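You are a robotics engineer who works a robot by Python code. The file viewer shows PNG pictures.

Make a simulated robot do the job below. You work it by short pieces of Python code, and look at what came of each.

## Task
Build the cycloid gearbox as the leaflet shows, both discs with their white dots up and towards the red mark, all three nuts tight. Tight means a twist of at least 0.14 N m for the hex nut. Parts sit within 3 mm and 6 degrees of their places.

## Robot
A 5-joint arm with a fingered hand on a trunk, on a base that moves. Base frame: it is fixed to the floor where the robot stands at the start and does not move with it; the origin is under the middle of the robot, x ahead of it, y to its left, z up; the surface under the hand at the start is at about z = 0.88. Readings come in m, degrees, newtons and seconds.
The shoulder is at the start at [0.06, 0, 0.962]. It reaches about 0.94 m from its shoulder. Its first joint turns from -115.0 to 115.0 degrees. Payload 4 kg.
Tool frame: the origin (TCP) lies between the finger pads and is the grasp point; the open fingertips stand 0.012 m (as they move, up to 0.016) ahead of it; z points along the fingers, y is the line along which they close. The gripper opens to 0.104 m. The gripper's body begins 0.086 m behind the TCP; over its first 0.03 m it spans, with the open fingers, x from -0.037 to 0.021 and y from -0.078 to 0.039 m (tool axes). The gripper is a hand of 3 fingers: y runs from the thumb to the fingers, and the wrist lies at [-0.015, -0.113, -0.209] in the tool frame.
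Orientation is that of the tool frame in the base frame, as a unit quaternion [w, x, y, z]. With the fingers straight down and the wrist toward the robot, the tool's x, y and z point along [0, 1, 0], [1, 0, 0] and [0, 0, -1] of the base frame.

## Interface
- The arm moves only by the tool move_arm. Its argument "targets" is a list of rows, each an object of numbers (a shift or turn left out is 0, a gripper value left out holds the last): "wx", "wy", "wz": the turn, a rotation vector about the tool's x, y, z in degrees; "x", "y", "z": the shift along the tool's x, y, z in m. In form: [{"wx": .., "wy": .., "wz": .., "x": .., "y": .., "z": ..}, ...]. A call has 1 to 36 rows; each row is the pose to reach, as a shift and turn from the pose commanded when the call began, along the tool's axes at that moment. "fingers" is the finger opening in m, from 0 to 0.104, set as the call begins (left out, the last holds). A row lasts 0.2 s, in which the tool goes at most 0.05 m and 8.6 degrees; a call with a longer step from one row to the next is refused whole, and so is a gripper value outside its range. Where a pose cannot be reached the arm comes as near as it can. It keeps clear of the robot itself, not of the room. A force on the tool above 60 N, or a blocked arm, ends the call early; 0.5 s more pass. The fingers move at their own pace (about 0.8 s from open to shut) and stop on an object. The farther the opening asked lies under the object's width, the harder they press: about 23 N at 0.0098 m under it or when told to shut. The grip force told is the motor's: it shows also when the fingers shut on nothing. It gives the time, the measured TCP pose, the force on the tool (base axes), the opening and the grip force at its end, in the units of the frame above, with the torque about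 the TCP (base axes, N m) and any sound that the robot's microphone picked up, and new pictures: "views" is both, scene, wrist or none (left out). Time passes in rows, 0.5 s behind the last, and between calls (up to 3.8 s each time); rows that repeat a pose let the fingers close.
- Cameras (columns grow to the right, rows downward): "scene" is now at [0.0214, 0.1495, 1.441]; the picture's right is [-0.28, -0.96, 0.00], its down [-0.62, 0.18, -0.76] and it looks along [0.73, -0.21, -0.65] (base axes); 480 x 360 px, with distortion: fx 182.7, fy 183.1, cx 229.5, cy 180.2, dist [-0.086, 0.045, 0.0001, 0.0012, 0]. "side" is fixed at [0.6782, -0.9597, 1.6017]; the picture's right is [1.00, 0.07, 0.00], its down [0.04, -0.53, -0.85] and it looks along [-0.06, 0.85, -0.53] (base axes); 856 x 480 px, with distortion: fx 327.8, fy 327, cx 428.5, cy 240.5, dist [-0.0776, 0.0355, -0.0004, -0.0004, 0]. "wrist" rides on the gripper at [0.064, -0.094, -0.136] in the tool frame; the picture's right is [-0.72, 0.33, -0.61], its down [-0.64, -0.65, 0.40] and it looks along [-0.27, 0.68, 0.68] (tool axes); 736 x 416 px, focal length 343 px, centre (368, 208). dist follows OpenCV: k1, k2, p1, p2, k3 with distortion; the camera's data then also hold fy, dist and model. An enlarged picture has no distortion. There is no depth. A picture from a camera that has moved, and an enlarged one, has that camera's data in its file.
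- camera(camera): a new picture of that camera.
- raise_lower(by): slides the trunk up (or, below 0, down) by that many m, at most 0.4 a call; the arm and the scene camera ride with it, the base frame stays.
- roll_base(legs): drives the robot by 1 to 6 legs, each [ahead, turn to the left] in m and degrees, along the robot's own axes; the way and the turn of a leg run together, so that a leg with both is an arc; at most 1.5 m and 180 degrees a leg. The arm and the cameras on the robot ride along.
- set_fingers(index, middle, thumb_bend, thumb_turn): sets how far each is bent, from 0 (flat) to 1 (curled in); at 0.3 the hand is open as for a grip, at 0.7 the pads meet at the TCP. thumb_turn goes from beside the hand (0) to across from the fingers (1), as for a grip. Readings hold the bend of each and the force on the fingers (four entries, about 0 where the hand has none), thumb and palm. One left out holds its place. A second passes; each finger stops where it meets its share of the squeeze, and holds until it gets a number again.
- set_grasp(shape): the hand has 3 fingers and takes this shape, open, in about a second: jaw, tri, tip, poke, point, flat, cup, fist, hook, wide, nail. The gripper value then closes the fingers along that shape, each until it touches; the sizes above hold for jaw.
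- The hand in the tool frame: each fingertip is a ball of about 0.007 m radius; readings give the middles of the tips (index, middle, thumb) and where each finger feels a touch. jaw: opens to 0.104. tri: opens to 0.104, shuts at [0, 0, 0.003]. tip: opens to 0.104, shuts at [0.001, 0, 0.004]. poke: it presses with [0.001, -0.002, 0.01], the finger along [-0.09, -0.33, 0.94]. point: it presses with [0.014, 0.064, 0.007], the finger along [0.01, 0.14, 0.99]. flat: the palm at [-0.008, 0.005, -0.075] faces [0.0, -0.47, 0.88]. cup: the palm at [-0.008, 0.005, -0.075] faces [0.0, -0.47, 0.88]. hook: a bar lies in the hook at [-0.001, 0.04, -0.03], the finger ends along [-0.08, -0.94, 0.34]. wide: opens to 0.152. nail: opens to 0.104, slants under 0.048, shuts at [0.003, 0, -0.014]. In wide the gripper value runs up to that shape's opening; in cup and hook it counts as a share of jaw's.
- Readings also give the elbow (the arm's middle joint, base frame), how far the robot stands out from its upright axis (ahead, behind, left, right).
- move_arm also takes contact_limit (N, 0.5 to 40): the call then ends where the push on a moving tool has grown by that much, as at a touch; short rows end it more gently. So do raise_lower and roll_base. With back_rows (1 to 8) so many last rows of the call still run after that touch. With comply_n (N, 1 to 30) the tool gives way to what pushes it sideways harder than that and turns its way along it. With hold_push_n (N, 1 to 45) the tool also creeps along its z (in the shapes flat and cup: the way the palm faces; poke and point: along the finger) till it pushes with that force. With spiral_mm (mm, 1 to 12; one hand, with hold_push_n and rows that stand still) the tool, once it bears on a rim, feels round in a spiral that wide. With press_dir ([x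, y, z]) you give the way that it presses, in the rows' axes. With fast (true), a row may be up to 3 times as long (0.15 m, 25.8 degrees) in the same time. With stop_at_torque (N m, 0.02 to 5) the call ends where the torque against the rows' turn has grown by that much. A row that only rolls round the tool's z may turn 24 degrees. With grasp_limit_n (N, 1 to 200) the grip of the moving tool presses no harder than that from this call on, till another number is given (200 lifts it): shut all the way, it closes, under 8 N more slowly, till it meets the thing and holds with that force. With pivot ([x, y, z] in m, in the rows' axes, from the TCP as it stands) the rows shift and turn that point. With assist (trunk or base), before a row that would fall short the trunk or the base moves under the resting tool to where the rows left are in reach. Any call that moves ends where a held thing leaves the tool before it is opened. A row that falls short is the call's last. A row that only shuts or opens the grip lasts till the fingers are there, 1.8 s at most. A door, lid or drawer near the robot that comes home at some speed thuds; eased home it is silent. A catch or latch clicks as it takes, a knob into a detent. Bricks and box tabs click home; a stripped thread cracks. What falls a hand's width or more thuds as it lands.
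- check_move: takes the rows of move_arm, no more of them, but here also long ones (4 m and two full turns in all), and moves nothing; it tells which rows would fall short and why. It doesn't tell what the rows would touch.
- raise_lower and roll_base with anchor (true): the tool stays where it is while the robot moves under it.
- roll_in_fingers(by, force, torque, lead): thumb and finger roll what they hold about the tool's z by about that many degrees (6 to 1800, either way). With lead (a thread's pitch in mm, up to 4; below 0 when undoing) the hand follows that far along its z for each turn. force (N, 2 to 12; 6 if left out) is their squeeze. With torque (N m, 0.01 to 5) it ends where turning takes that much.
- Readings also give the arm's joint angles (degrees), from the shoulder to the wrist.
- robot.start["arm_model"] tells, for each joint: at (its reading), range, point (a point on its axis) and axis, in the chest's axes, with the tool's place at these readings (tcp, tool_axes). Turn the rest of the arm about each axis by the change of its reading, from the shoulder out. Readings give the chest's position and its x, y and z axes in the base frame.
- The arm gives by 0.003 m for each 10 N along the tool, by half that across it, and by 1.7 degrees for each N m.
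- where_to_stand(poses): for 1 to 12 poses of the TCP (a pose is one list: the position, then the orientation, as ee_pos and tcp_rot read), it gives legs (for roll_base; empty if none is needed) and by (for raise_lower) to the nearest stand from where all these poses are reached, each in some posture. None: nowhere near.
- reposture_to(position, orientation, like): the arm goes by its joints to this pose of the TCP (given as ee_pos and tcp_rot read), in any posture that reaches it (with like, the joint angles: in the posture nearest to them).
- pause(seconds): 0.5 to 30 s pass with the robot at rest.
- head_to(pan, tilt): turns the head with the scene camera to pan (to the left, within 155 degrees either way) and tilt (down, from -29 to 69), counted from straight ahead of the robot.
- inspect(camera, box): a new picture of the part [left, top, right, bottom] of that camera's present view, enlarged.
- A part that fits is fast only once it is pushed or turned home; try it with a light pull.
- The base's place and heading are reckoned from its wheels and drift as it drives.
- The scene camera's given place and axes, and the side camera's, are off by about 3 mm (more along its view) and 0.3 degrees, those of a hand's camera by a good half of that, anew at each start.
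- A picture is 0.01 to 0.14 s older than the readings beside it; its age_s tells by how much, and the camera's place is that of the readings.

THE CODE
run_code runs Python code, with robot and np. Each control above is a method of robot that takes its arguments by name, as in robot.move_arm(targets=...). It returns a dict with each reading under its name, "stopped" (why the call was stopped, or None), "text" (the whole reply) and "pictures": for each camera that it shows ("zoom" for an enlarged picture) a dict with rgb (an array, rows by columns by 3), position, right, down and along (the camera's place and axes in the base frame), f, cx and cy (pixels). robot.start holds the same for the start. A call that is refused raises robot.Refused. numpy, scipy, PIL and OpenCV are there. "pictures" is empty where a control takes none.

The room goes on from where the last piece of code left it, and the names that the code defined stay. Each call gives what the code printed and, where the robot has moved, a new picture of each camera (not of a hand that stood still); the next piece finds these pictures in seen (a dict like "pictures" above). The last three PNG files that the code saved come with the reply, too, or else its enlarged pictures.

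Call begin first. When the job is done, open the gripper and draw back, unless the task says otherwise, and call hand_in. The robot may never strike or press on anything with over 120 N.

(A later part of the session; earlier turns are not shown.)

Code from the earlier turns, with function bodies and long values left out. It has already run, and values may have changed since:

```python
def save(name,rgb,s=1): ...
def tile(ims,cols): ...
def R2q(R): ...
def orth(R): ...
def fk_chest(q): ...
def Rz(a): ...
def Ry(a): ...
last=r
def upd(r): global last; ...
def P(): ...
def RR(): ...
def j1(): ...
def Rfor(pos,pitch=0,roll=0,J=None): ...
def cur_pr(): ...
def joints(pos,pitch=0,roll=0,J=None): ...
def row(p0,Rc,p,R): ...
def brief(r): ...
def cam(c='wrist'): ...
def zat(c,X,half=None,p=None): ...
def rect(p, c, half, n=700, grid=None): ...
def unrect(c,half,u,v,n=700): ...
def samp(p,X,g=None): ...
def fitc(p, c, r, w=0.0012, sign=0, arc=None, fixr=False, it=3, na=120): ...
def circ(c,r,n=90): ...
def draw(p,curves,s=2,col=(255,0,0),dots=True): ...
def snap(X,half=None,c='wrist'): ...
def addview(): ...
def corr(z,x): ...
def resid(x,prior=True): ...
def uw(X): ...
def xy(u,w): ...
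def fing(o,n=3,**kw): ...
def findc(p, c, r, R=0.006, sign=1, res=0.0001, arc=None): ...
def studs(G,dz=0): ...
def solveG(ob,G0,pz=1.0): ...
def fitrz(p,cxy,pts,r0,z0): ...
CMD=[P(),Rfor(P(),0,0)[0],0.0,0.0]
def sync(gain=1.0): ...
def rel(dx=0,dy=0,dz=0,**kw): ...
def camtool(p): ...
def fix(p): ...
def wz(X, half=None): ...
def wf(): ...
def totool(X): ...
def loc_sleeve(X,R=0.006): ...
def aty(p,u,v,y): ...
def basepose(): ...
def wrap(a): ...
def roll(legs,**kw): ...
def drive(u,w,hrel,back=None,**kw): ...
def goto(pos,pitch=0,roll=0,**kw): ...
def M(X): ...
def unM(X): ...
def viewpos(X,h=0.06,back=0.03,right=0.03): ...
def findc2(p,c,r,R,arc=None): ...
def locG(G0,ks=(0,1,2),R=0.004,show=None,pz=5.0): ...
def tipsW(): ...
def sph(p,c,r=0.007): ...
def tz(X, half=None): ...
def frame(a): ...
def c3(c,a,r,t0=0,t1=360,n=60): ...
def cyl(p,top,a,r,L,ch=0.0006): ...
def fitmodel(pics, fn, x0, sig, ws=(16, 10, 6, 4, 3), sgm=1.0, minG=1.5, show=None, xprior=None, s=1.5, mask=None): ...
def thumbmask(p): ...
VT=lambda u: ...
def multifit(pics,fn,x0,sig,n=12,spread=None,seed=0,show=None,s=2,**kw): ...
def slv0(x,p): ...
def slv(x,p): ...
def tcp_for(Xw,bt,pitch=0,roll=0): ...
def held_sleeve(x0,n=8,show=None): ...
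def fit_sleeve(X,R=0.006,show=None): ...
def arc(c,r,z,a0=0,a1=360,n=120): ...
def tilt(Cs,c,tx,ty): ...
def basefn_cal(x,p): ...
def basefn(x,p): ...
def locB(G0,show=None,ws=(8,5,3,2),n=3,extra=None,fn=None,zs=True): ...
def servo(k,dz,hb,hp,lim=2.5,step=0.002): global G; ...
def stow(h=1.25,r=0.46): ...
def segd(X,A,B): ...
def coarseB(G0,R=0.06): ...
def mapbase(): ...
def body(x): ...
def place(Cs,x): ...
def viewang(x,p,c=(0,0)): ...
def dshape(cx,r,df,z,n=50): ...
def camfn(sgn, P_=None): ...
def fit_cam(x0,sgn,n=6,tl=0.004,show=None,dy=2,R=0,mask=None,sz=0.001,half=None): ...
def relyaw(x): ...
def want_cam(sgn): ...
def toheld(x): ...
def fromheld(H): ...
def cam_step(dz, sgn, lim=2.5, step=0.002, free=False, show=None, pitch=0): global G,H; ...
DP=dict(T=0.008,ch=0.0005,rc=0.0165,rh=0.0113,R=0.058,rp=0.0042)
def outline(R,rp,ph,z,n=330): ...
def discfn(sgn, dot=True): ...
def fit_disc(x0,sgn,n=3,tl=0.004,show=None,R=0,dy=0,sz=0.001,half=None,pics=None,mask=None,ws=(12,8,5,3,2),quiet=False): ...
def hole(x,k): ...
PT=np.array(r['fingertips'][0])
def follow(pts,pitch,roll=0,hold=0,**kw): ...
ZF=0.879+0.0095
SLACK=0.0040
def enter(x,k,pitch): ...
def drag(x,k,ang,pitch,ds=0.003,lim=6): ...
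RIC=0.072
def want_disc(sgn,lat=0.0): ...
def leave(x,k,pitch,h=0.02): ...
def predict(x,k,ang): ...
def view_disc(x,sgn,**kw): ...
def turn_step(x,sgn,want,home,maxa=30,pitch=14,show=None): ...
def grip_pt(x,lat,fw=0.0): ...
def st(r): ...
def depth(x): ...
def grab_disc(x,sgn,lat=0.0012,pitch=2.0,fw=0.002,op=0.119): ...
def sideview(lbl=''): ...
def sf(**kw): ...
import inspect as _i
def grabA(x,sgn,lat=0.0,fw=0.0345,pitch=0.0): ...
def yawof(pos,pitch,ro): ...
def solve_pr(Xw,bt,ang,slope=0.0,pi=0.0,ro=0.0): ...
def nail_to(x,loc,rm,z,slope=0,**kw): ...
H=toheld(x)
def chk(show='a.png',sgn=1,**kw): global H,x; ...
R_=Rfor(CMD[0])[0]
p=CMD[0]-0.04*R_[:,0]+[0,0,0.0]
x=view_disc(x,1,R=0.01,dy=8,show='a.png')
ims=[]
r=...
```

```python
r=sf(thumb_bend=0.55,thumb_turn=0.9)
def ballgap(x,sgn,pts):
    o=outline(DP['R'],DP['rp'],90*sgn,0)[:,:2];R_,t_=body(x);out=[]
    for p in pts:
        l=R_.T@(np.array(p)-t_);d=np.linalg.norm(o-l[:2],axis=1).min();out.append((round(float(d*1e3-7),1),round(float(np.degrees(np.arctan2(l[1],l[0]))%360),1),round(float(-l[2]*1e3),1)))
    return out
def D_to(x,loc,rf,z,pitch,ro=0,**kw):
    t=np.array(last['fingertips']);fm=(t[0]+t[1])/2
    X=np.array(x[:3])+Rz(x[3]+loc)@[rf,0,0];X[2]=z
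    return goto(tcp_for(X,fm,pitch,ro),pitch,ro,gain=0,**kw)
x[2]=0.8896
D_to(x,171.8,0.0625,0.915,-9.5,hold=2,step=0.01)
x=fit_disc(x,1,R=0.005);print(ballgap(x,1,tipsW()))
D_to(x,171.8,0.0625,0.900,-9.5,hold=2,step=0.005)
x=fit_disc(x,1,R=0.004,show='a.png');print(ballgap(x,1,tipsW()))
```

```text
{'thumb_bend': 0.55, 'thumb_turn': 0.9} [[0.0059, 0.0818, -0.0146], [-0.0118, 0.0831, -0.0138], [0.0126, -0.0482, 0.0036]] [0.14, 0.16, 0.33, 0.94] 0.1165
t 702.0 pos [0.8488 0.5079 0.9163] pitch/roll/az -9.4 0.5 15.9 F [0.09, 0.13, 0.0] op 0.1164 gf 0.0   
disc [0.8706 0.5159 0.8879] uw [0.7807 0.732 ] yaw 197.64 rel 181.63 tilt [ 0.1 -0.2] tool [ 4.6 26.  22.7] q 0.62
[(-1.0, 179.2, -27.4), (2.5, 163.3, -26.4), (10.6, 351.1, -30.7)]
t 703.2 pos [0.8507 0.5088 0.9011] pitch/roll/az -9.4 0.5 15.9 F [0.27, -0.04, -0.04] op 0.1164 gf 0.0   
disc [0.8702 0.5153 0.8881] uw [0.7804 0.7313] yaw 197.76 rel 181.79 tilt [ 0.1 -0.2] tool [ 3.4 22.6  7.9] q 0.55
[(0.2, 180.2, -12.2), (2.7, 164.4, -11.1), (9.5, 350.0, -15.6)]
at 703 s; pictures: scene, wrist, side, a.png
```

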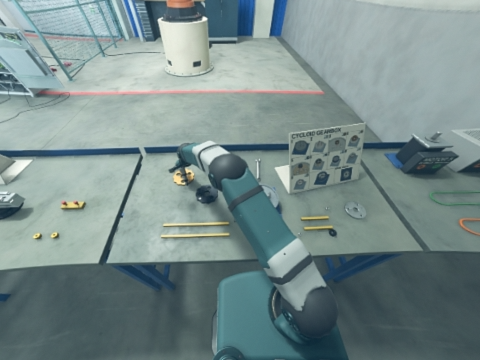

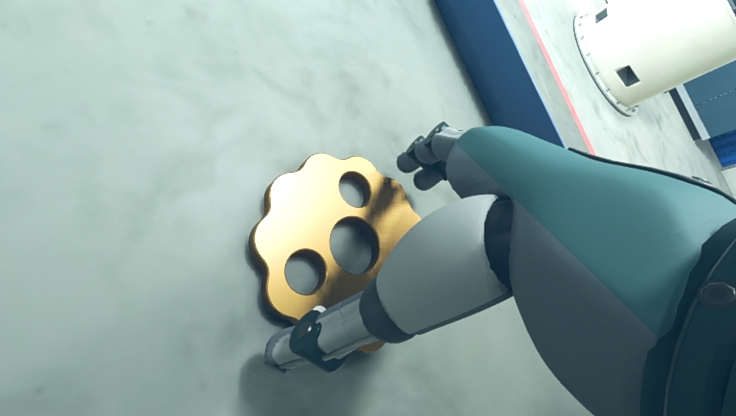

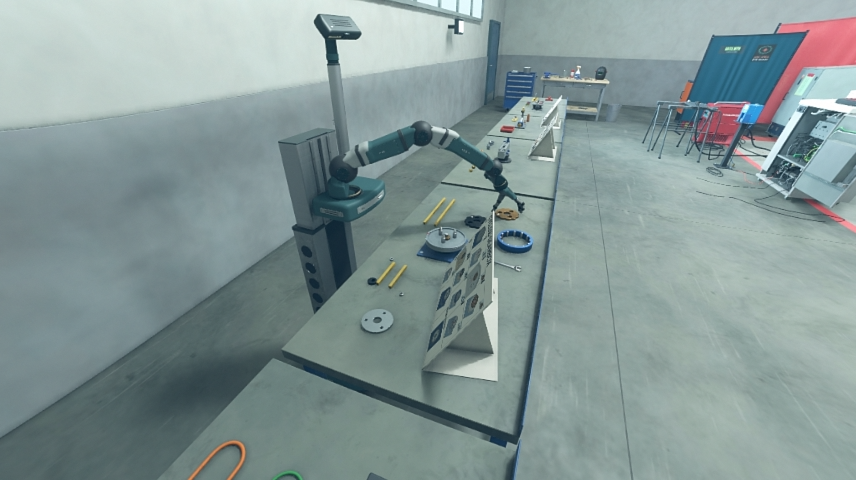

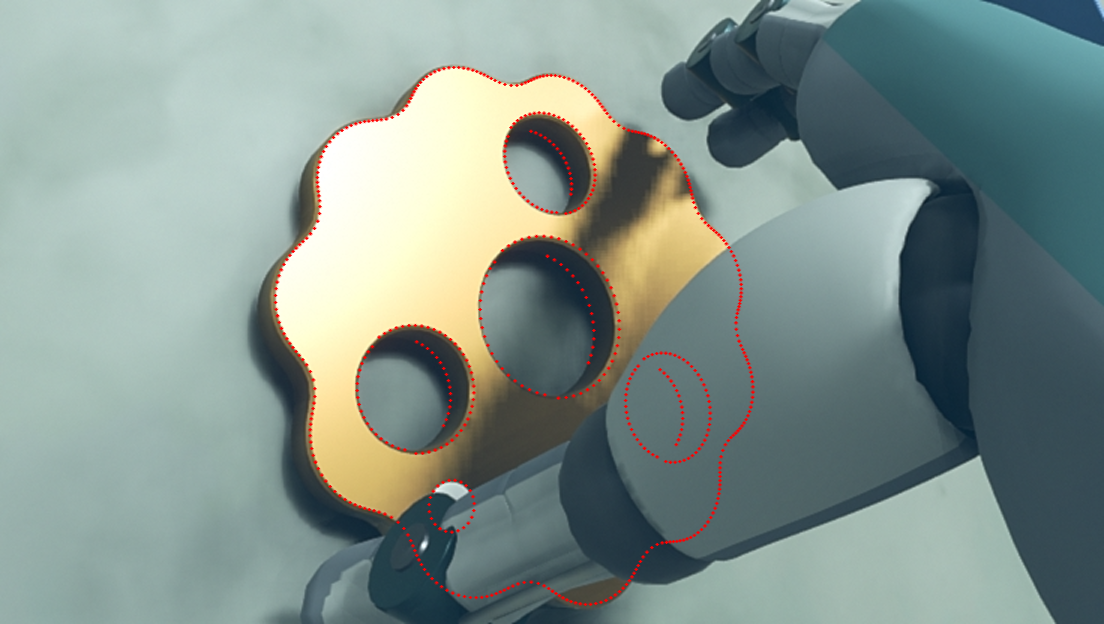

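```python
r=D_to(x,172.8,0.0635,0.894,-9.5,hold=2,step=0.003,quiet=True)
x=fit_disc(x,1,R=0.003);print(ballgap(x,1,tipsW()))
r=D_to(x,172.8,0.063,0.882,-9.5,step=0.0015,contact_limit=2.5);r=upd(robot.pause(seconds=0.5));st(r)
x=fit_disc(x,1,R=0.003);print(ballgap(x,1,tipsW()))
r=sf(thumb_bend=0.6,thumb_turn=0.915);st(r)
x=fit_disc(x,1,R=0.003,show='a.png');print(ballgap(x,1,tipsW()))
```

```text
disc [0.8694 0.515  0.8889] uw [0.7798 0.7308] yaw 197.48 rel 181.52 tilt [ 0.  -0.2] tool [ 2.7 20.1  1.5] q 0.60
[(1.9, 181.2, -5.5), (3.6, 165.6, -4.5), (8.1, 349.6, -8.7)]
t 706.4 pos [0.85   0.5091 0.8885] pitch/roll/az -9.2 0.2 16.0 F [-1.2, 0.2, 1.7] op 0.1164 gf 0.8 STOP: stopped in row 8: the force on the tool changed by as much as was asked; the commanded pose now lies on the row's line, as far along as the tool got 
   F [-0.29, -0.03, 0.81] T [-0.03, -0.05, -0.03] z 0.8886 op 0.1164 gf 0.3 ff [0.0, 0.8, 0.1, 0.0, 0.1, 0.0] 
   tips [[0.0059, 0.0818, -0.0146], [-0.0118, 0.0831, -0.0138], [0.013, -0.0479, 0.0042]] 
   touch [None, [-0.007, 0.0868, -0.0061], None]
disc [0.8691 0.5145 0.89  ] uw [0.7796 0.7303] yaw 197.46 rel 181.52 tilt [ 0.  -0.1] tool [ 2.5 19.3 -4.7] q 0.59
[(1.7, 181.4, 0.7), (3.3, 165.8, 1.7), (8.3, 349.4, -2.5)]
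{'thumb_bend': 0.6, 'thumb_turn': 0.915} [[0.0059, 0.0818, -0.0146], [-0.0118, 0.0831, -0.0138], [0.0098, -0.042, 0.0049]] [0.14, 0.16, 0.33, 0.98] 0.1104
   F [0.01, -0.27, 0.66] T [-0.02, -0.08, -0.01] z 0.8886 op 0.1104 gf 0.5 ff [0.0, 0.7, 0.1, 0.0, 0.1, 0.1] 
   tips [[0.0059, 0.0818, -0.0146], [-0.0118, 0.0831, -0.0138], [0.0098, -0.042, 0.0049]] 
   touch [None, [-0.0073, 0.0867, -0.0059], None]
disc [0.869  0.5143 0.8902] uw [0.7796 0.7301] yaw 197.49 rel 181.57 tilt [-0.1 -0. ] tool [ 2.3 19.1 -4.9] q 0.58
[(1.9, 181.5, 0.8), (3.4, 165.9, 1.8), (3.5, 351.4, -0.5)]
at 708 s; pictures: scene, wrist, side, a.png
```

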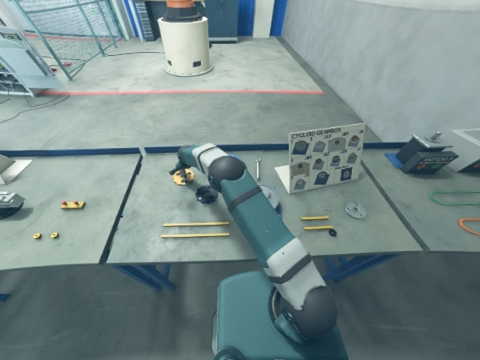

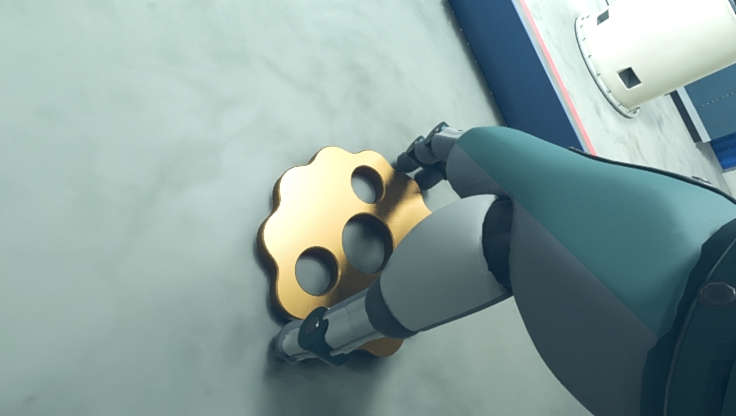

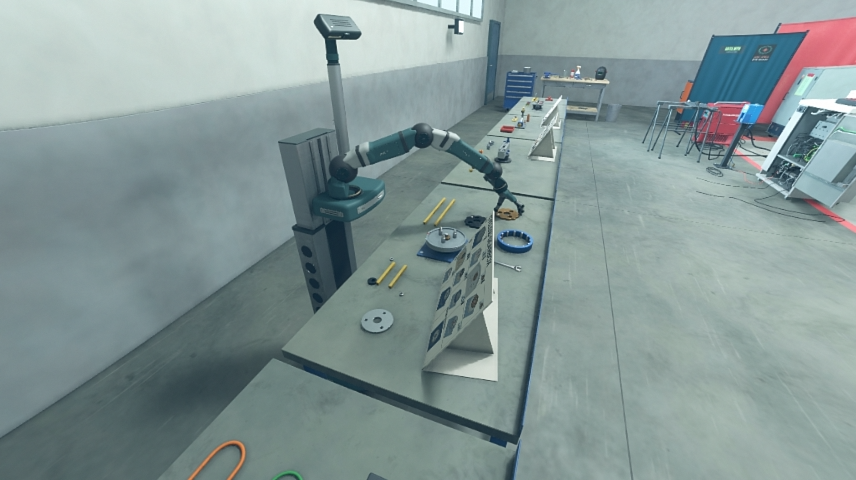

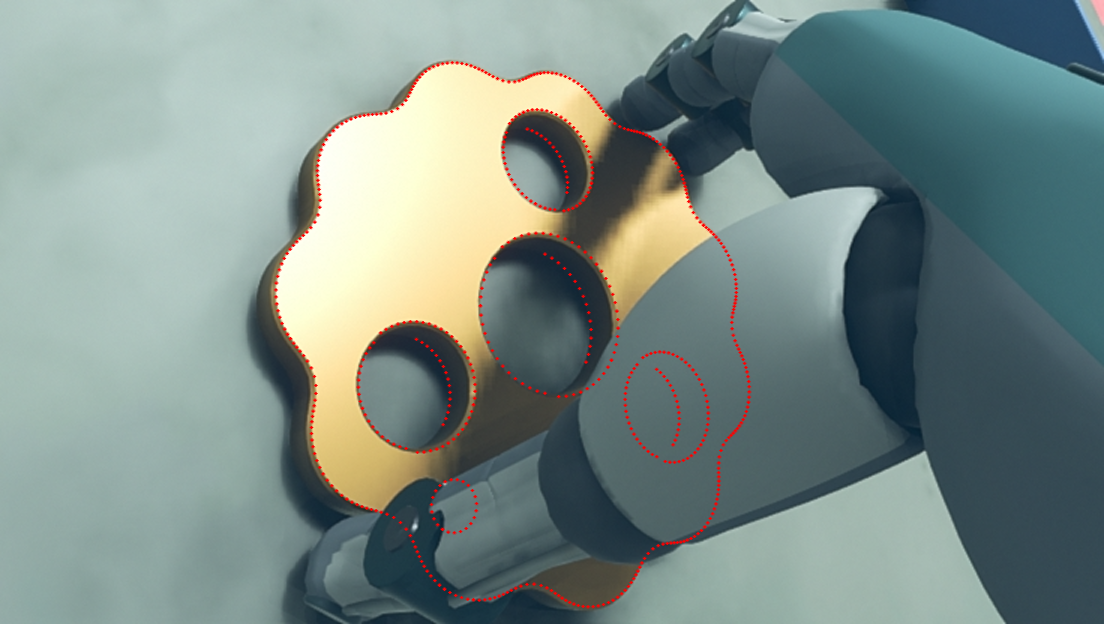

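```python
R_=Rfor(CMD[0])[0]
r=goto(CMD[0]-0.0022*R_[:,1]-[0,0,0.0008],CMD[2],CMD[3],step=0.001,hold=3,gain=0,quiet=True);st(r)
r=sf(thumb_bend=0.645);st(r)
x=fit_disc(x,1,R=0.003);print(ballgap(x,1,tipsW()))
r=rel(0,0,-0.004,step=0.001,contact_limit=7,quiet=True);r=upd(robot.pause(seconds=0.5));st(r)
x=fit_disc(x,1,R=0.003,show='a.png');print(ballgap(x,1,tipsW()))
```

```text
F [0.13, -0.26, 1.35] T [0.01, -0.09, 0.02] z 0.888 op 0.1117 gf 1.0 ff [0.3, 1.1, 0.0, 0.1, 0.0, 0.1] 
   tips [[0.0059, 0.0818, -0.0146], [-0.0107, 0.0838, -0.0137], [0.01, -0.0434, 0.0052]] 
   touch [None, [-0.0084, 0.0885, -0.0073], None]
{'thumb_bend': 0.645} [[0.0062, 0.0831, -0.014], [-0.0107, 0.0838, -0.0137], [0.0099, -0.0462, 0.0055]] [0.14, 0.15, 0.33, 0.93] 0.1155
   F [0.23, 0.06, 1.06] T [-0.03, -0.08, 0.03] z 0.888 op 0.1155 gf 0.8 ff [0.2, 1.2, 0.0, 0.1, 0.0, 0.0] 
   tips [[0.0062, 0.0831, -0.014], [-0.0107, 0.0838, -0.0137], [0.0099, -0.0462, 0.0055]] 
   touch [None, [-0.0086, 0.088, -0.0069], None]
disc [0.8694 0.515  0.8899] uw [0.7798 0.7308] yaw 197.39 rel 181.43 tilt [-0.1  0.1] tool [ 2.8 21.7 -5.9] q 0.58
[(0.4, 181.5, 2.0), (1.2, 166.1, 2.4), (9.7, 352.5, 0.1)]
   F [-1.57, -0.01, 6.38] T [0.08, -0.49, -0.04] z 0.8859 op 0.1158 gf 2.9 ff [0.1, 5.9, 0.0, 0.0, 0.3, 0.0] 
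   tips [[0.0062, 0.0831, -0.014], [-0.0107, 0.0838, -0.0137], [0.0051, -0.0466, 0.0049]] 
   touch [None, [-0.0103, 0.0884, -0.0066], None]
disc [0.8693 0.5151 0.8871] uw [0.7796 0.7309] yaw 197.40 rel 181.42 tilt [-0.1  0.5] tool [ 3.  21.4 -7. ] q 0.58
[(0.5, 181.3, 2.8), (1.4, 166.0, 3.2), (7.9, 356.6, 1.1)]
at 712 s; pictures: scene, wrist, side, a.png
```

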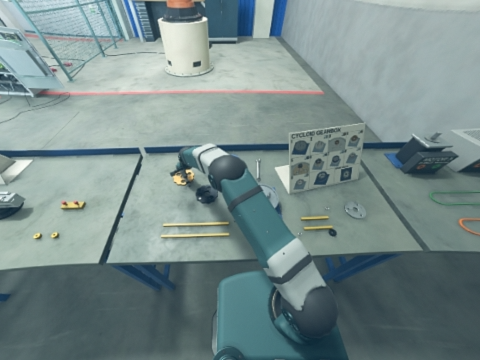

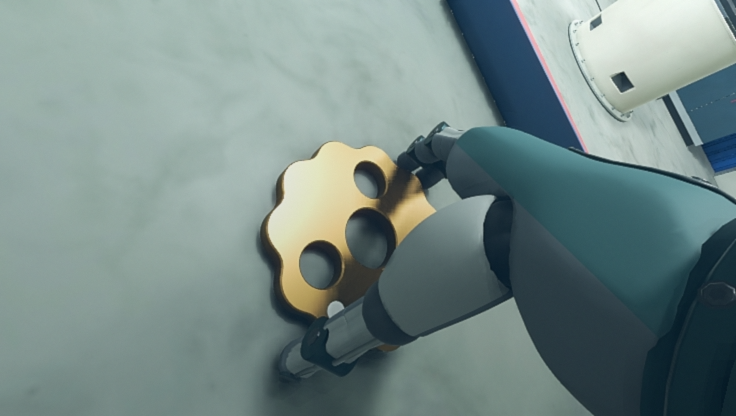

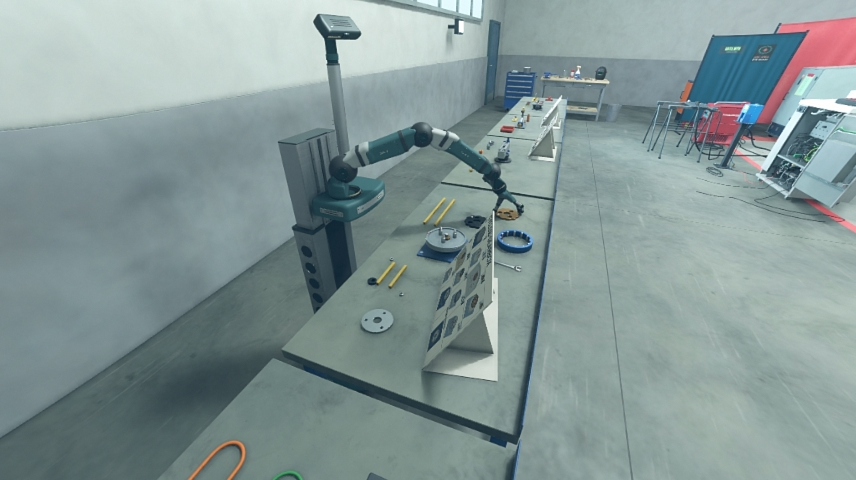

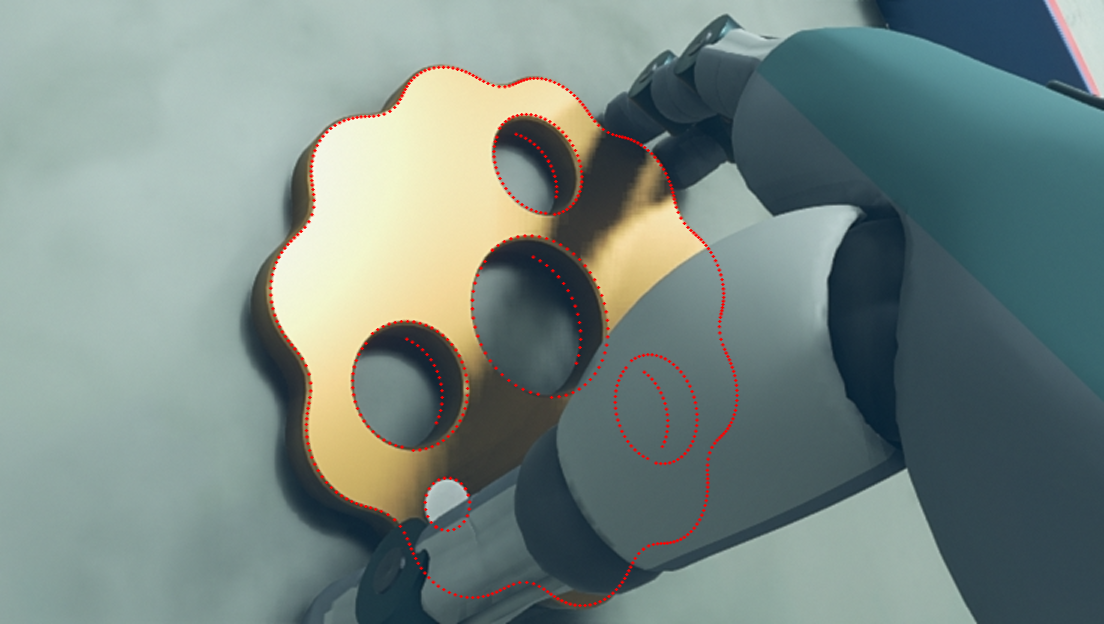

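```python
print(last['text'])
r=rel(0,0,0.0015,step=0.001,hold=2,gain=0,quiet=True);st(r)
r=sf(thumb_bend=0.64,thumb_turn=0.915);st(r)
x=fit_disc(x,1,R=0.003,show='a.png');print(ballgap(x,1,tipsW()))
r=upd(robot.pause(seconds=1));st(r)
```

```text
clock: 712.2
ee_pos: [0.849, 0.5081, 0.8859]
tcp_rot: [-0.044, 0.601, 0.796, -0.058]
wrist_force: [-1.2, 0.0, 6.9]
mean force: [-1.57, -0.01, 6.38]
torque: [0.08, -0.49, -0.04]
opening: 0.1158
grasp_force: 2.9
shape: fingers
bend: [0.14, 0.16, 0.33, 0.97]
finger forces: [0.1, 5.9, 0.0, 0.0, 0.3, 0.0]
fingertips: [[0.0062, 0.0831, -0.014], [-0.0107, 0.0838, -0.0137], [0.0051, -0.0466, 0.0049]]
touch: [-, [-0.0103, 0.0884, -0.0066], -]
joint angles: [-33.0, 62.7, 0.0, 62.4, 0.0, 26.3, 0.1]
elbow: [0.4751, 0.3869, 1.2846]
trunk travel left (down, up): [-0.672, 0.318]
robot x, y, heading: [0.1113, 0.3191, -17.2]
stands out: [0.743, 0.286, 0.463, 0.326]
chest position: [0.1094, 0.3161, 1.1581]
chest axes: [[0.9554, -0.2953, 0.0006], [0.2953, 0.9554, 0.0002], [-0.0007, 0.0, 1.0]]
head pan, tilt: [0.0, 49.9]
   F [-0.82, -0.11, 3.48] T [0.04, -0.29, 0.03] z 0.8854 op 0.1158 gf 1.5 ff [0.0, 3.6, 0.0, 0.1, 0.1, 0.0] 
   tips [[0.0062, 0.0831, -0.014], [-0.0107, 0.0838, -0.0137], [0.0051, -0.0466, 0.0049]] 
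   touch [None, [-0.0093, 0.0883, -0.0076], None]
{'thumb_bend': 0.64, 'thumb_turn': 0.915} [[0.0062, 0.0831, -0.014], [-0.0107, 0.0838, -0.0137], [0.0094, -0.0384, 0.0055]] [0.14, 0.15, 0.33, 0.98] 0.1081
   F [-0.91, 0.06, 3.74] T [0.05, -0.2, 0.04] z 0.8857 op 0.1081 gf 2.2 ff [0.2, 3.1, 0.0, 0.0, 1.2, 0.0] 
   tips [[0.0062, 0.0831, -0.014], [-0.0107, 0.0838, -0.0137], [0.0094, -0.0384, 0.0055]] 
   touch [None, [-0.0107, 0.0876, -0.0067], [0.0093, -0.0368, 0.0118]]
disc [0.8692 0.5155 0.888 ] uw [0.7795 0.7312] yaw 197.42 rel 181.42 tilt [-0.1  0.5] tool [ 3.3 21.6 -6.4] q 0.60
[(0.3, 181.0, 2.2), (1.5, 165.7, 2.6), (2.5, 352.7, 2.4)]
   F [-0.23, 0.12, 4.1] T [0.01, -0.26, 0.06] z 0.8857 op 0.1092 gf 2.1 ff [0.0, 3.1, 0.1, 0.0, 1.1, 0.0] 
   tips [[0.0062, 0.0831, -0.014], [-0.0107, 0.0838, -0.0137], [0.0119, -0.0397, 0.0066]] 
   touch [None, [-0.01, 0.088, -0.0068], [0.0124, -0.039, 0.0136]]
at 715 s; pictures: scene, wrist, side, a.png
```

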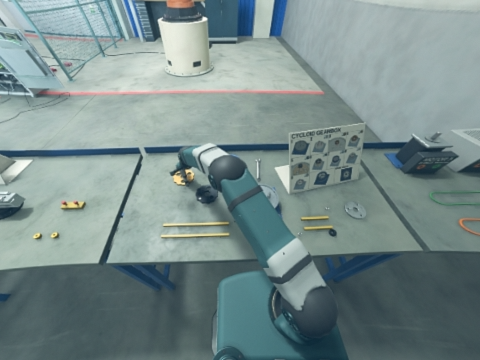

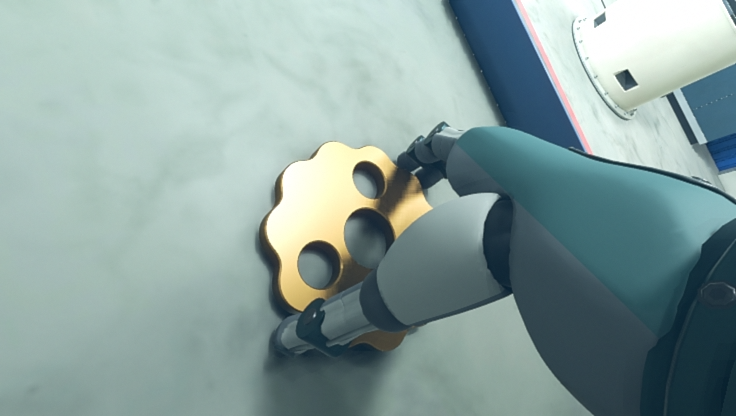

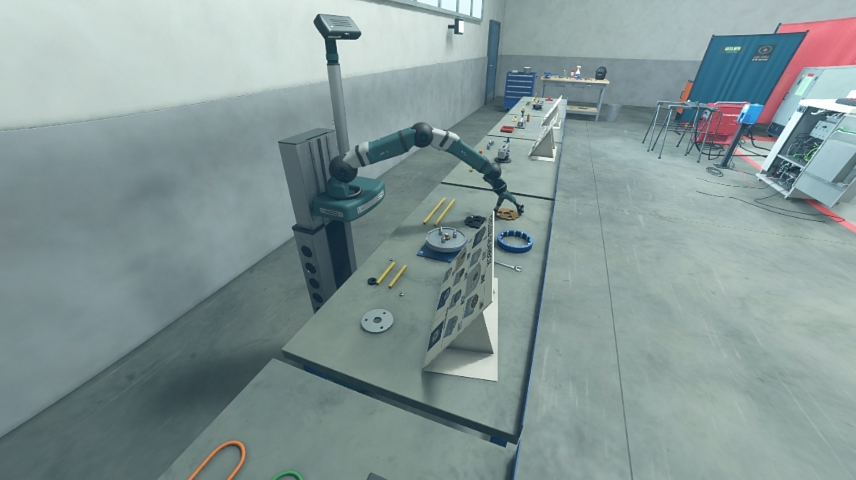

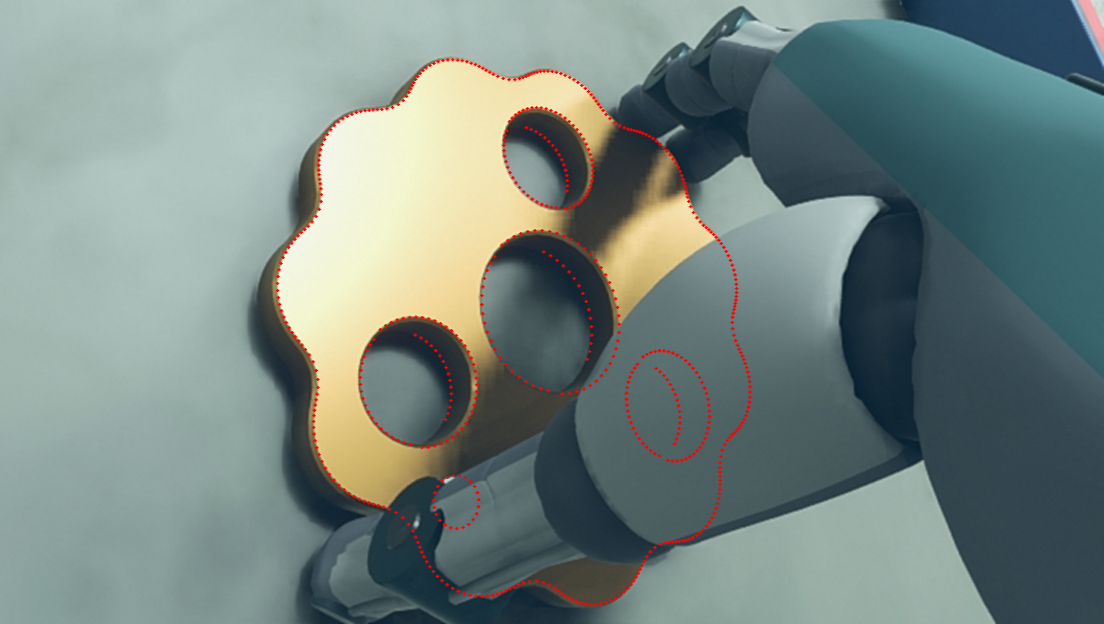

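```python
r=sf(thumb_bend=0.8,thumb_turn=0.915);st(r)
r=upd(robot.pause(seconds=1));st(r)
x=fit_disc(x,1,R=0.004,tl=0.03,show='a.png');print(ballgap(x,1,tipsW()))
```

```text
{'thumb_bend': 0.8, 'thumb_turn': 0.915} [[0.0062, 0.0831, -0.014], [-0.0107, 0.0838, -0.0137], [0.01, -0.0443, 0.0046]] [0.14, 0.16, 0.33, 1.0] 0.113
   F [-0.55, -0.11, 3.85] T [0.08, -0.29, 0.04] z 0.8855 op 0.113 gf 1.9 ff [0.1, 3.8, 0.0, 0.0, 0.0, 0.0] 
   tips [[0.0062, 0.0831, -0.014], [-0.0107, 0.0838, -0.0137], [0.01, -0.0443, 0.0046]] 
   touch [None, [-0.0101, 0.0889, -0.0074], None]
   F [-0.97, 0.31, 3.82] T [0.04, -0.32, 0.01] z 0.8855 op 0.1133 gf 1.9 ff [0.1, 3.8, 0.0, 0.0, 0.0, 0.0] 
   tips [[0.0062, 0.0831, -0.014], [-0.0107, 0.0838, -0.0137], [0.01, -0.0442, 0.0044]] 
   touch [None, [-0.0105, 0.0881, -0.0067], None]
disc [0.869  0.5154 0.888 ] uw [0.7793 0.7311] yaw 197.32 rel 181.32 tilt [0.  0.5] tool [ 3.3 21.3 -6.4] q 0.59
[(0.6, 181.1, 2.2), (1.7, 165.9, 2.6), (7.3, 352.7, 0.4)]
at 717 s; pictures: scene, wrist, side, a.png
```

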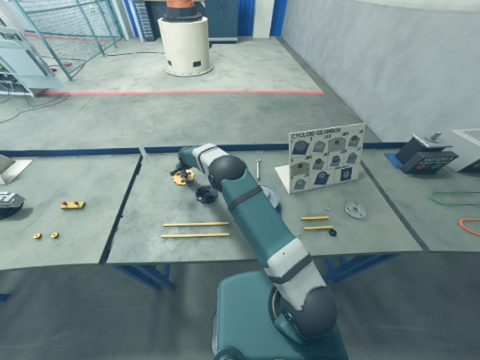

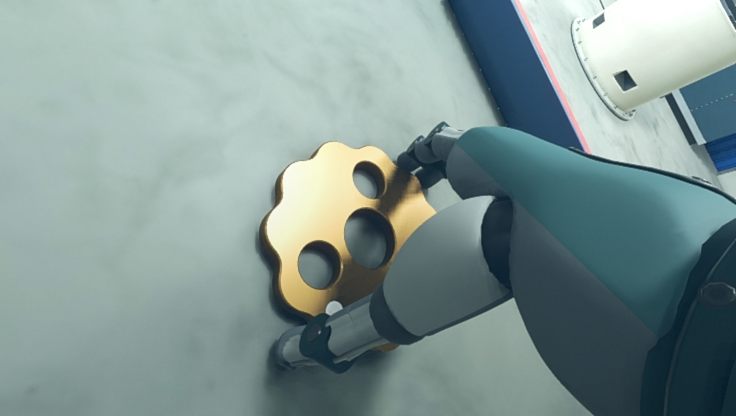

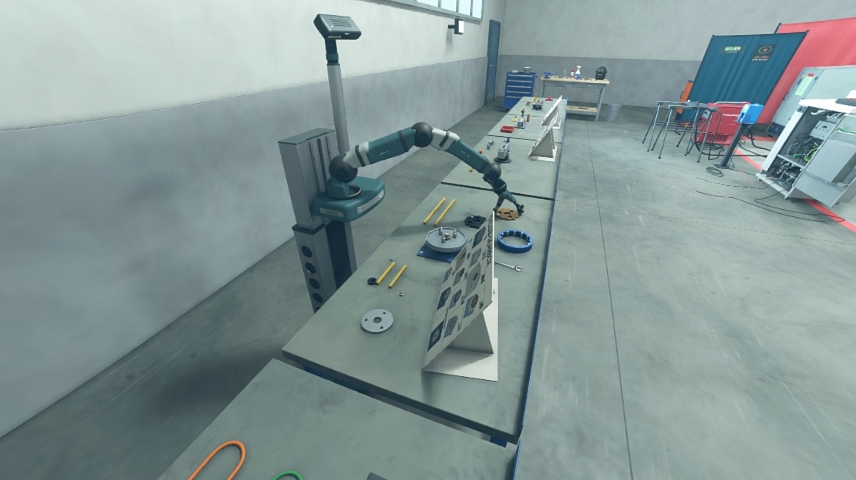

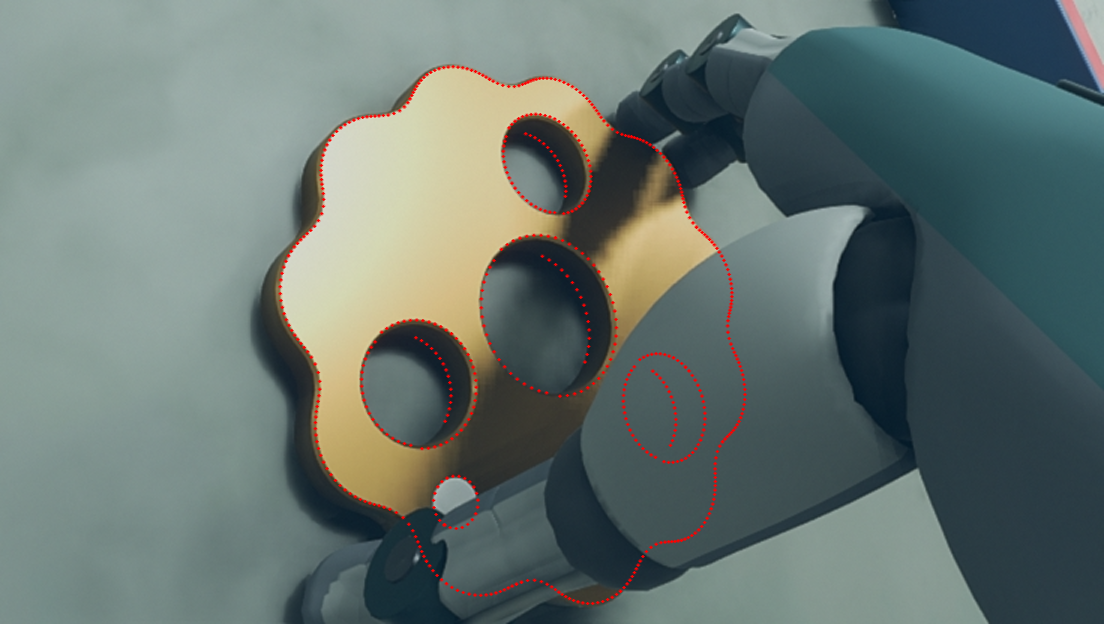

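```python
r=rel(0,0,0.003,step=0.001,hold=3,gain=0,quiet=True);st(r)
x=fit_disc(x,1,R=0.004,tl=0.03);print(ballgap(x,1,tipsW()))
r=sf(thumb_bend=0.8,thumb_turn=0.915);st(r);print(r['text'][:200])
r=upd(robot.pause(seconds=1));st(r)
x=fit_disc(x,1,R=0.004,tl=0.03,show='a.png');print(ballgap(x,1,tipsW()))
```

```text
F [-0.55, 0.2, 1.32] T [0.04, -0.06, 0.01] z 0.8864 op 0.1133 gf 0.5 ff [0.0, 1.3, 0.0, 0.0, 0.0, 0.0] 
   tips [[0.0062, 0.0831, -0.014], [-0.0104, 0.0829, -0.0137], [0.01, -0.0442, 0.0044]] 
   touch [None, [-0.0087, 0.0881, -0.0075], None]
disc [0.869  0.5152 0.89  ] uw [0.7793 0.7309] yaw 197.47 rel 181.48 tilt [0.1 0. ] tool [ 3.1 21.4 -5.4] q 0.59
[(0.7, 181.1, 1.7), (0.8, 166.0, 1.9), (7.4, 352.4, -1.2)]
{'thumb_bend': 0.8, 'thumb_turn': 0.915} [[0.0056, 0.0861, -0.0176], [-0.0126, 0.0874, -0.0157], [0.0167, -0.0259, 0.0064]] [0.1, 0.13, 0.0, 0.94] 0.1005
   F [-1.23, -1.33, 2.59] T [0.02, 0.17, 0.06] z 0.8885 op 0.1005 gf 13.5 ff [5.6, 5.8, 0.0, 0.1, 14.6, 0.0] 
   tips [[0.0056, 0.0861, -0.0176], [-0.0126, 0.0874, -0.0157], [0.0167, -0.0259, 0.0064]] 
   touch [[0.0044, 0.0827, -0.0142], [-0.0108, 0.0832, -0.0153], [0.0168, -0.0231, 0.0049]]
clock: 719.5
ee_pos: [0.8476, 0.5074, 0.8885]
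tcp_rot: [-0.052, 0.602, 0.794, -0.067]
wrist_force: [-1.0, -3.0, 3.1]
mean force: [-1.23, -1.33, 2.59]
torque: [0.02, 0.17, 0.06]
opening: 0.1005
grasp_f
   F [-0.24, -2.08, 3.42] T [-0.02, 0.19, -0.03] z 0.8885 op 0.1007 gf 14.1 ff [5.4, 6.8, 0.0, 0.1, 15.4, 0.0] 
   tips [[0.0056, 0.0861, -0.0176], [-0.0125, 0.0875, -0.0161], [0.0167, -0.0259, 0.0064]] 
   touch [[0.0043, 0.0831, -0.0155], [-0.0106, 0.0833, -0.0148], [0.0159, -0.0222, 0.0052]]
disc [0.8694 0.5175 0.8895] uw [0.7791 0.7332] yaw 196.10 rel 179.93 tilt [-0.4  0. ] tool [ 5.2 22.5 -5. ] q 0.25
[(2.7, 180.0, -2.0), (5.8, 164.6, -0.2), (-5.2, 346.6, 3.3)]
at 720 s; pictures: scene, wrist, side, a.png
```

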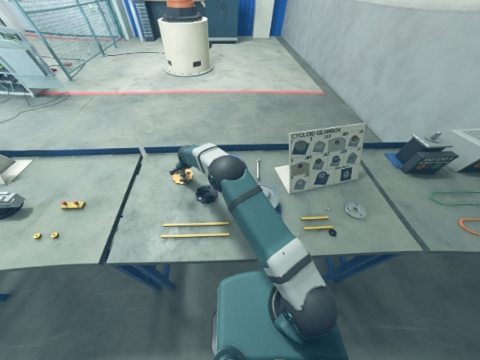

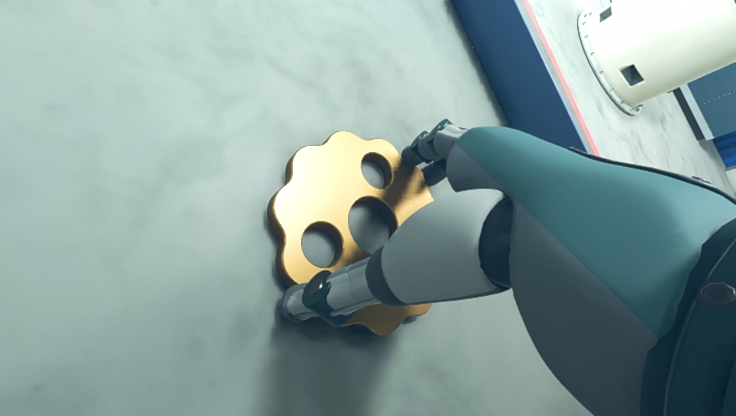

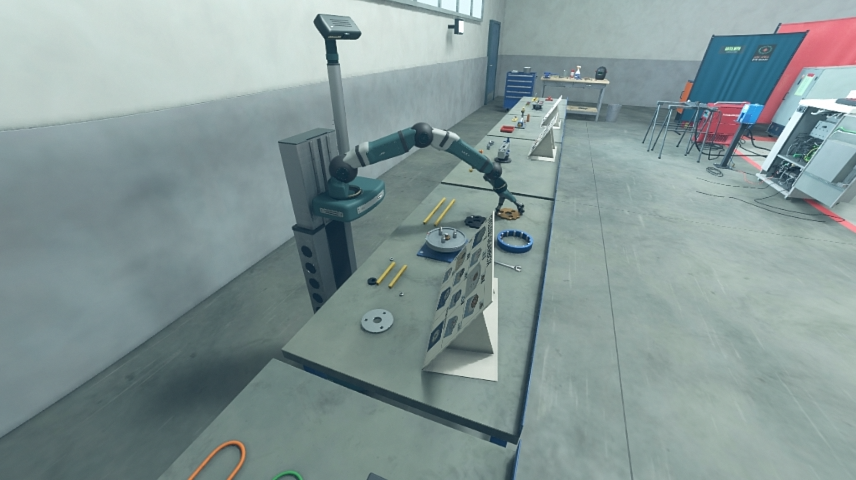

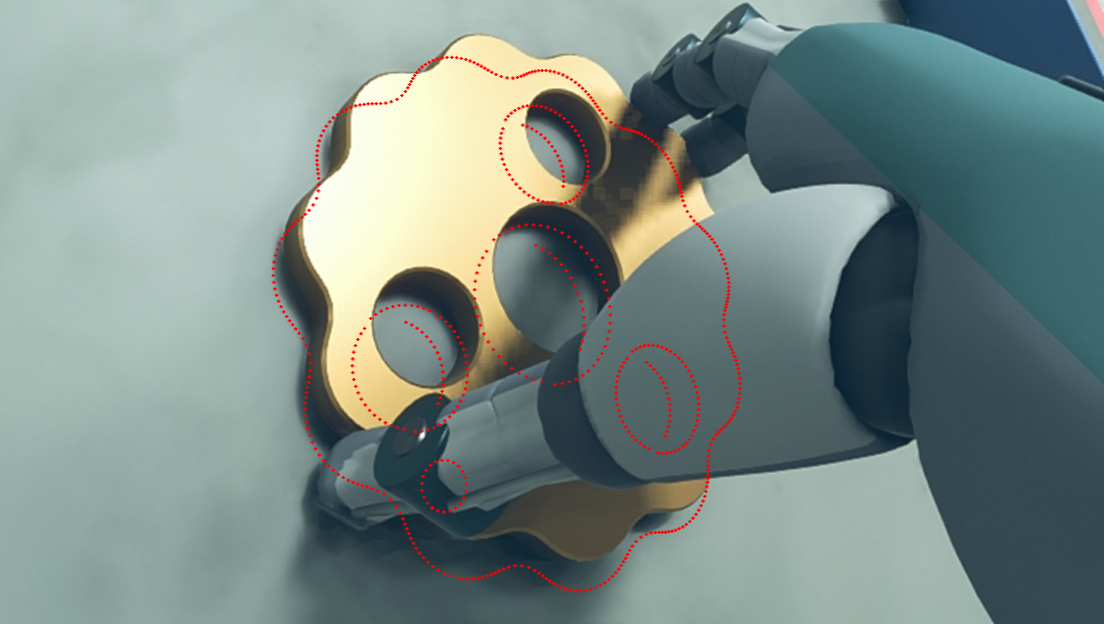

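```python
x0=x.copy();x0[:3]+=CMD[1]@[0.002,0.006,-0.002];x0[3]-=2
x=fit_disc(x0,1,R=0.006,dy=4,tl=0.05,sz=0.002,show='a.png');print(ballgap(x,1,tipsW()))
H=toheld(x)
for k in range(4):
    r=rel(0,0,0.0015,step=0.0015,hold=2,quiet=True,gain=0);st(r);print(r['stopped'])
    if r['stopped'] or r['grasp_force']<6: break
    chk();print(ballgap(x,1,tipsW()))
```

```text
disc [0.8763 0.5189 0.8903] uw [0.7854 0.7364] yaw 192.45 rel 176.32 tilt [ 0.4 -0. ] tool [ 4.7 29.3 -6.9] q 0.60
[(-2.2, 184.2, -1.0), (-1.5, 167.0, 0.6), (-0.6, 351.4, 4.0)]
   F [0.97, -1.64, 1.05] T [0.01, 0.15, -0.03] z 0.8886 op 0.1007 gf 12.9 ff [5.4, 7.1, 0.0, 0.0, 13.6, 0.0] 
   tips [[0.0056, 0.0861, -0.0176], [-0.0125, 0.0875, -0.0161], [0.0167, -0.0259, 0.0064]] 
   touch [[0.0038, 0.0828, -0.0149], [-0.0103, 0.0839, -0.015], [0.0164, -0.021, 0.0041]]
None
disc [0.8763 0.5189 0.8917] uw [0.7855 0.7364] yaw -167.52 rel 176.35 tilt [ 0.4 -0. ] tool [ 4.7 29.4 -6.8] q 0.60
   touch depth [1.0, 1.0, 2.5] tips [-1.1, 0.5, 3.9] F [0.97, -1.64, 1.05] ff [5.4, 7.1, 0.0, 0.0, 13.6, 0.0]
[(-2.2, 184.2, -1.1), (-1.6, 167.0, 0.5), (-0.5, 351.4, 3.9)]
   F [0.02, -1.09, -2.4] T [0.0, 0.11, -0.02] z 0.8902 op 0.1004 gf 11.6 ff [5.0, 6.5, 0.0, 0.1, 12.2, 0.1] 
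   tips [[0.0056, 0.0861, -0.0176], [-0.0125, 0.0875, -0.0161], [0.0167, -0.0259, 0.0064]] 
   touch [[0.0033, 0.0835, -0.0134], [-0.0112, 0.0832, -0.0137], [0.016, -0.0215, 0.0033]]
None
disc [0.8764 0.5191 0.8926] uw [0.7855 0.7366] yaw -167.63 rel 176.23 tilt [ 0.4 -0. ] tool [ 4.9 29.6 -6.3] q 0.60
   touch depth [2.0, 1.6, 1.0] tips [-1.7, -0.1, 3.3] F [0.02, -1.09, -2.4] ff [5.0, 6.5, 0.0, 0.1, 12.2, 0.1]
[(-2.3, 184.1, -1.7), (-1.6, 166.9, -0.1), (-0.4, 351.6, 3.3)]
   F [-2.11, -0.63, 2.46] T [0.06, -0.13, 0.02] z 0.894 op 0.0907 gf 7.5 ff [2.1, 6.3, 0.0, 0.0, 8.1, 0.0] 
   tips [[0.0057, 0.0826, -0.0139], [-0.0108, 0.0876, -0.0156], [0.0168, -0.0204, 0.0055]] 
   touch [[0.0052, 0.0839, -0.0092], [-0.008, 0.0916, -0.0093], [0.0162, -0.0154, 0.0076]]
None
disc [0.8817 0.5205 0.889 ] uw [0.7902 0.7393] yaw -168.90 rel 174.98 tilt [0.4 0.9] tool [ 4.8 35.8 -2.2] q 0.61
   touch depth [0.4, 1.3, 2.0] tips [-4.4, -5.5, -0.8] F [-2.11, -0.63, 2.46] ff [2.1, 6.3, 0.0, 0.0, 8.1, 0.0]
[(-3.5, 185.8, -4.4), (-6.4, 168.4, -5.5), (-0.6, 352.7, -0.8)]
   F [-3.86, 0.15, 4.94] T [0.08, -0.44, 0.04] z 0.8958 op 0.0745 gf 2.8 ff [0.1, 2.0, 0.0, 0.0, 4.0, 0.0] 
   tips [[0.0062, 0.0835, -0.0144], [-0.0103, 0.0847, -0.0146], [0.0088, -0.005, 0.0047]] 
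   touch [None, [-0.0103, 0.0899, -0.0082], [0.0076, 0.0011, 0.0068]]
None
at 724 s; pictures: scene, wrist, side, a.png
```

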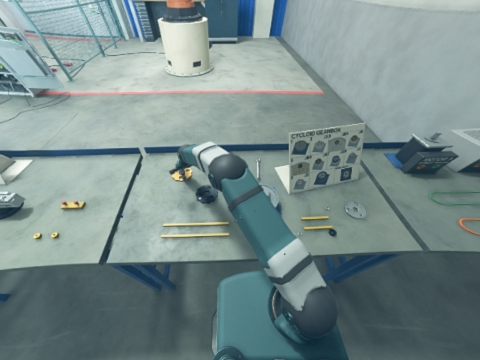

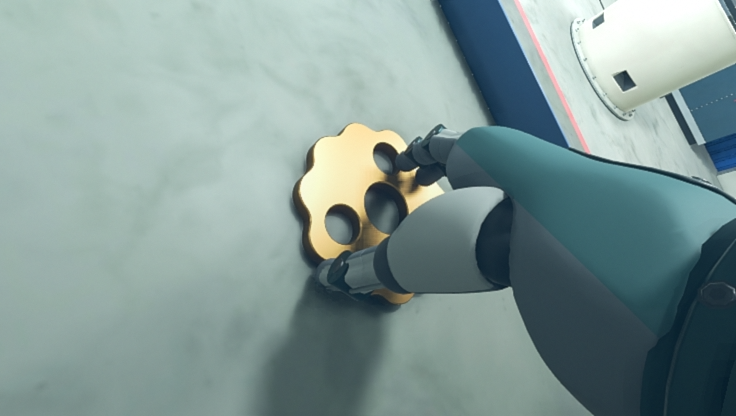

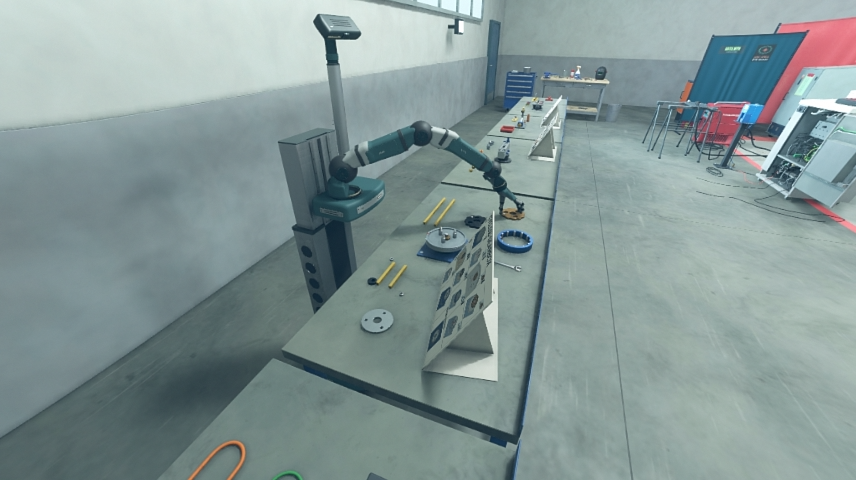

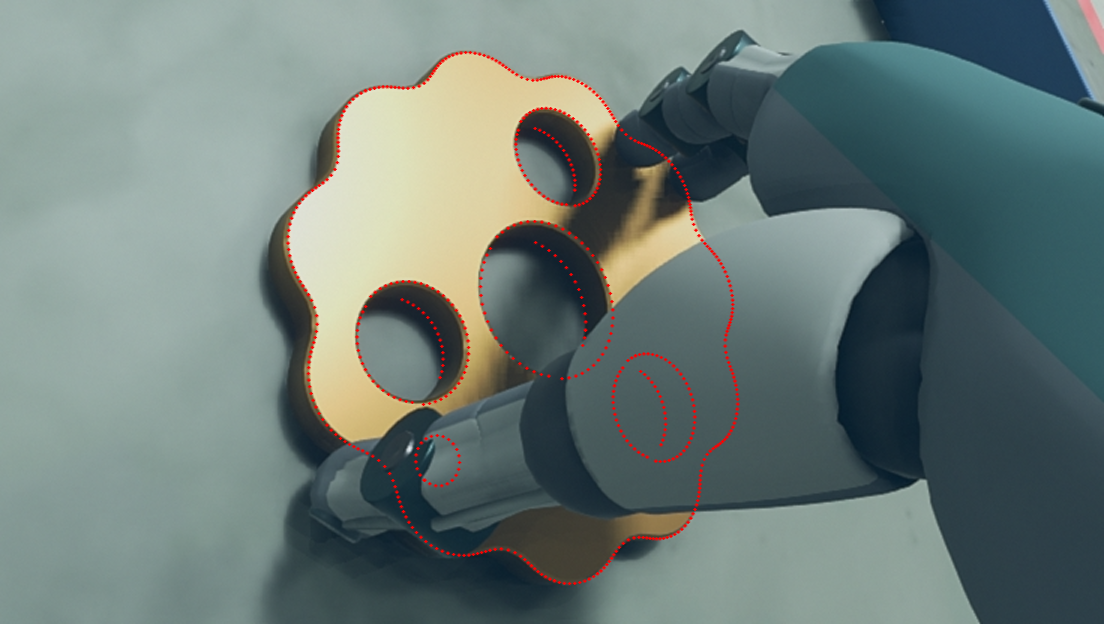

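```python
r=rel(0,0,0.04,step=0.008,quiet=True);
if r['stopped']: r=rel(0,0,0.03,step=0.008,quiet=True)
brief(r)
r=upd(robot.set_grasp(shape='poke'));sync()
x0=x.copy();x0[:2]+=0.015*np.array([np.cos(0.28),np.sin(0.28)]);x0[3]%=360
x=view_disc(x0,1,R=0.015,dy=8,show='a.png')
print(PT,ZF,RIC,SLACK,want_disc(1))
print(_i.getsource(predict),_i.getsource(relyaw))
```

```text
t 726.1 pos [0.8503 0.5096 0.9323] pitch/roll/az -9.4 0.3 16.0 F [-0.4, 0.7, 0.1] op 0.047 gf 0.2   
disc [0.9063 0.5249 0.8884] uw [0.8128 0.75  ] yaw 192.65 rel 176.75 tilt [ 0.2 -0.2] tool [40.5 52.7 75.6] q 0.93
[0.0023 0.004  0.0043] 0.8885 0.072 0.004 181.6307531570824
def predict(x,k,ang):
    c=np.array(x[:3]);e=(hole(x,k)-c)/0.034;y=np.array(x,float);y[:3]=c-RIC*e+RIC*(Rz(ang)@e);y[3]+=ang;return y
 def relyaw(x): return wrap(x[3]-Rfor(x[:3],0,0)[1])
at 729 s; pictures: scene, wrist, side, a.png
```

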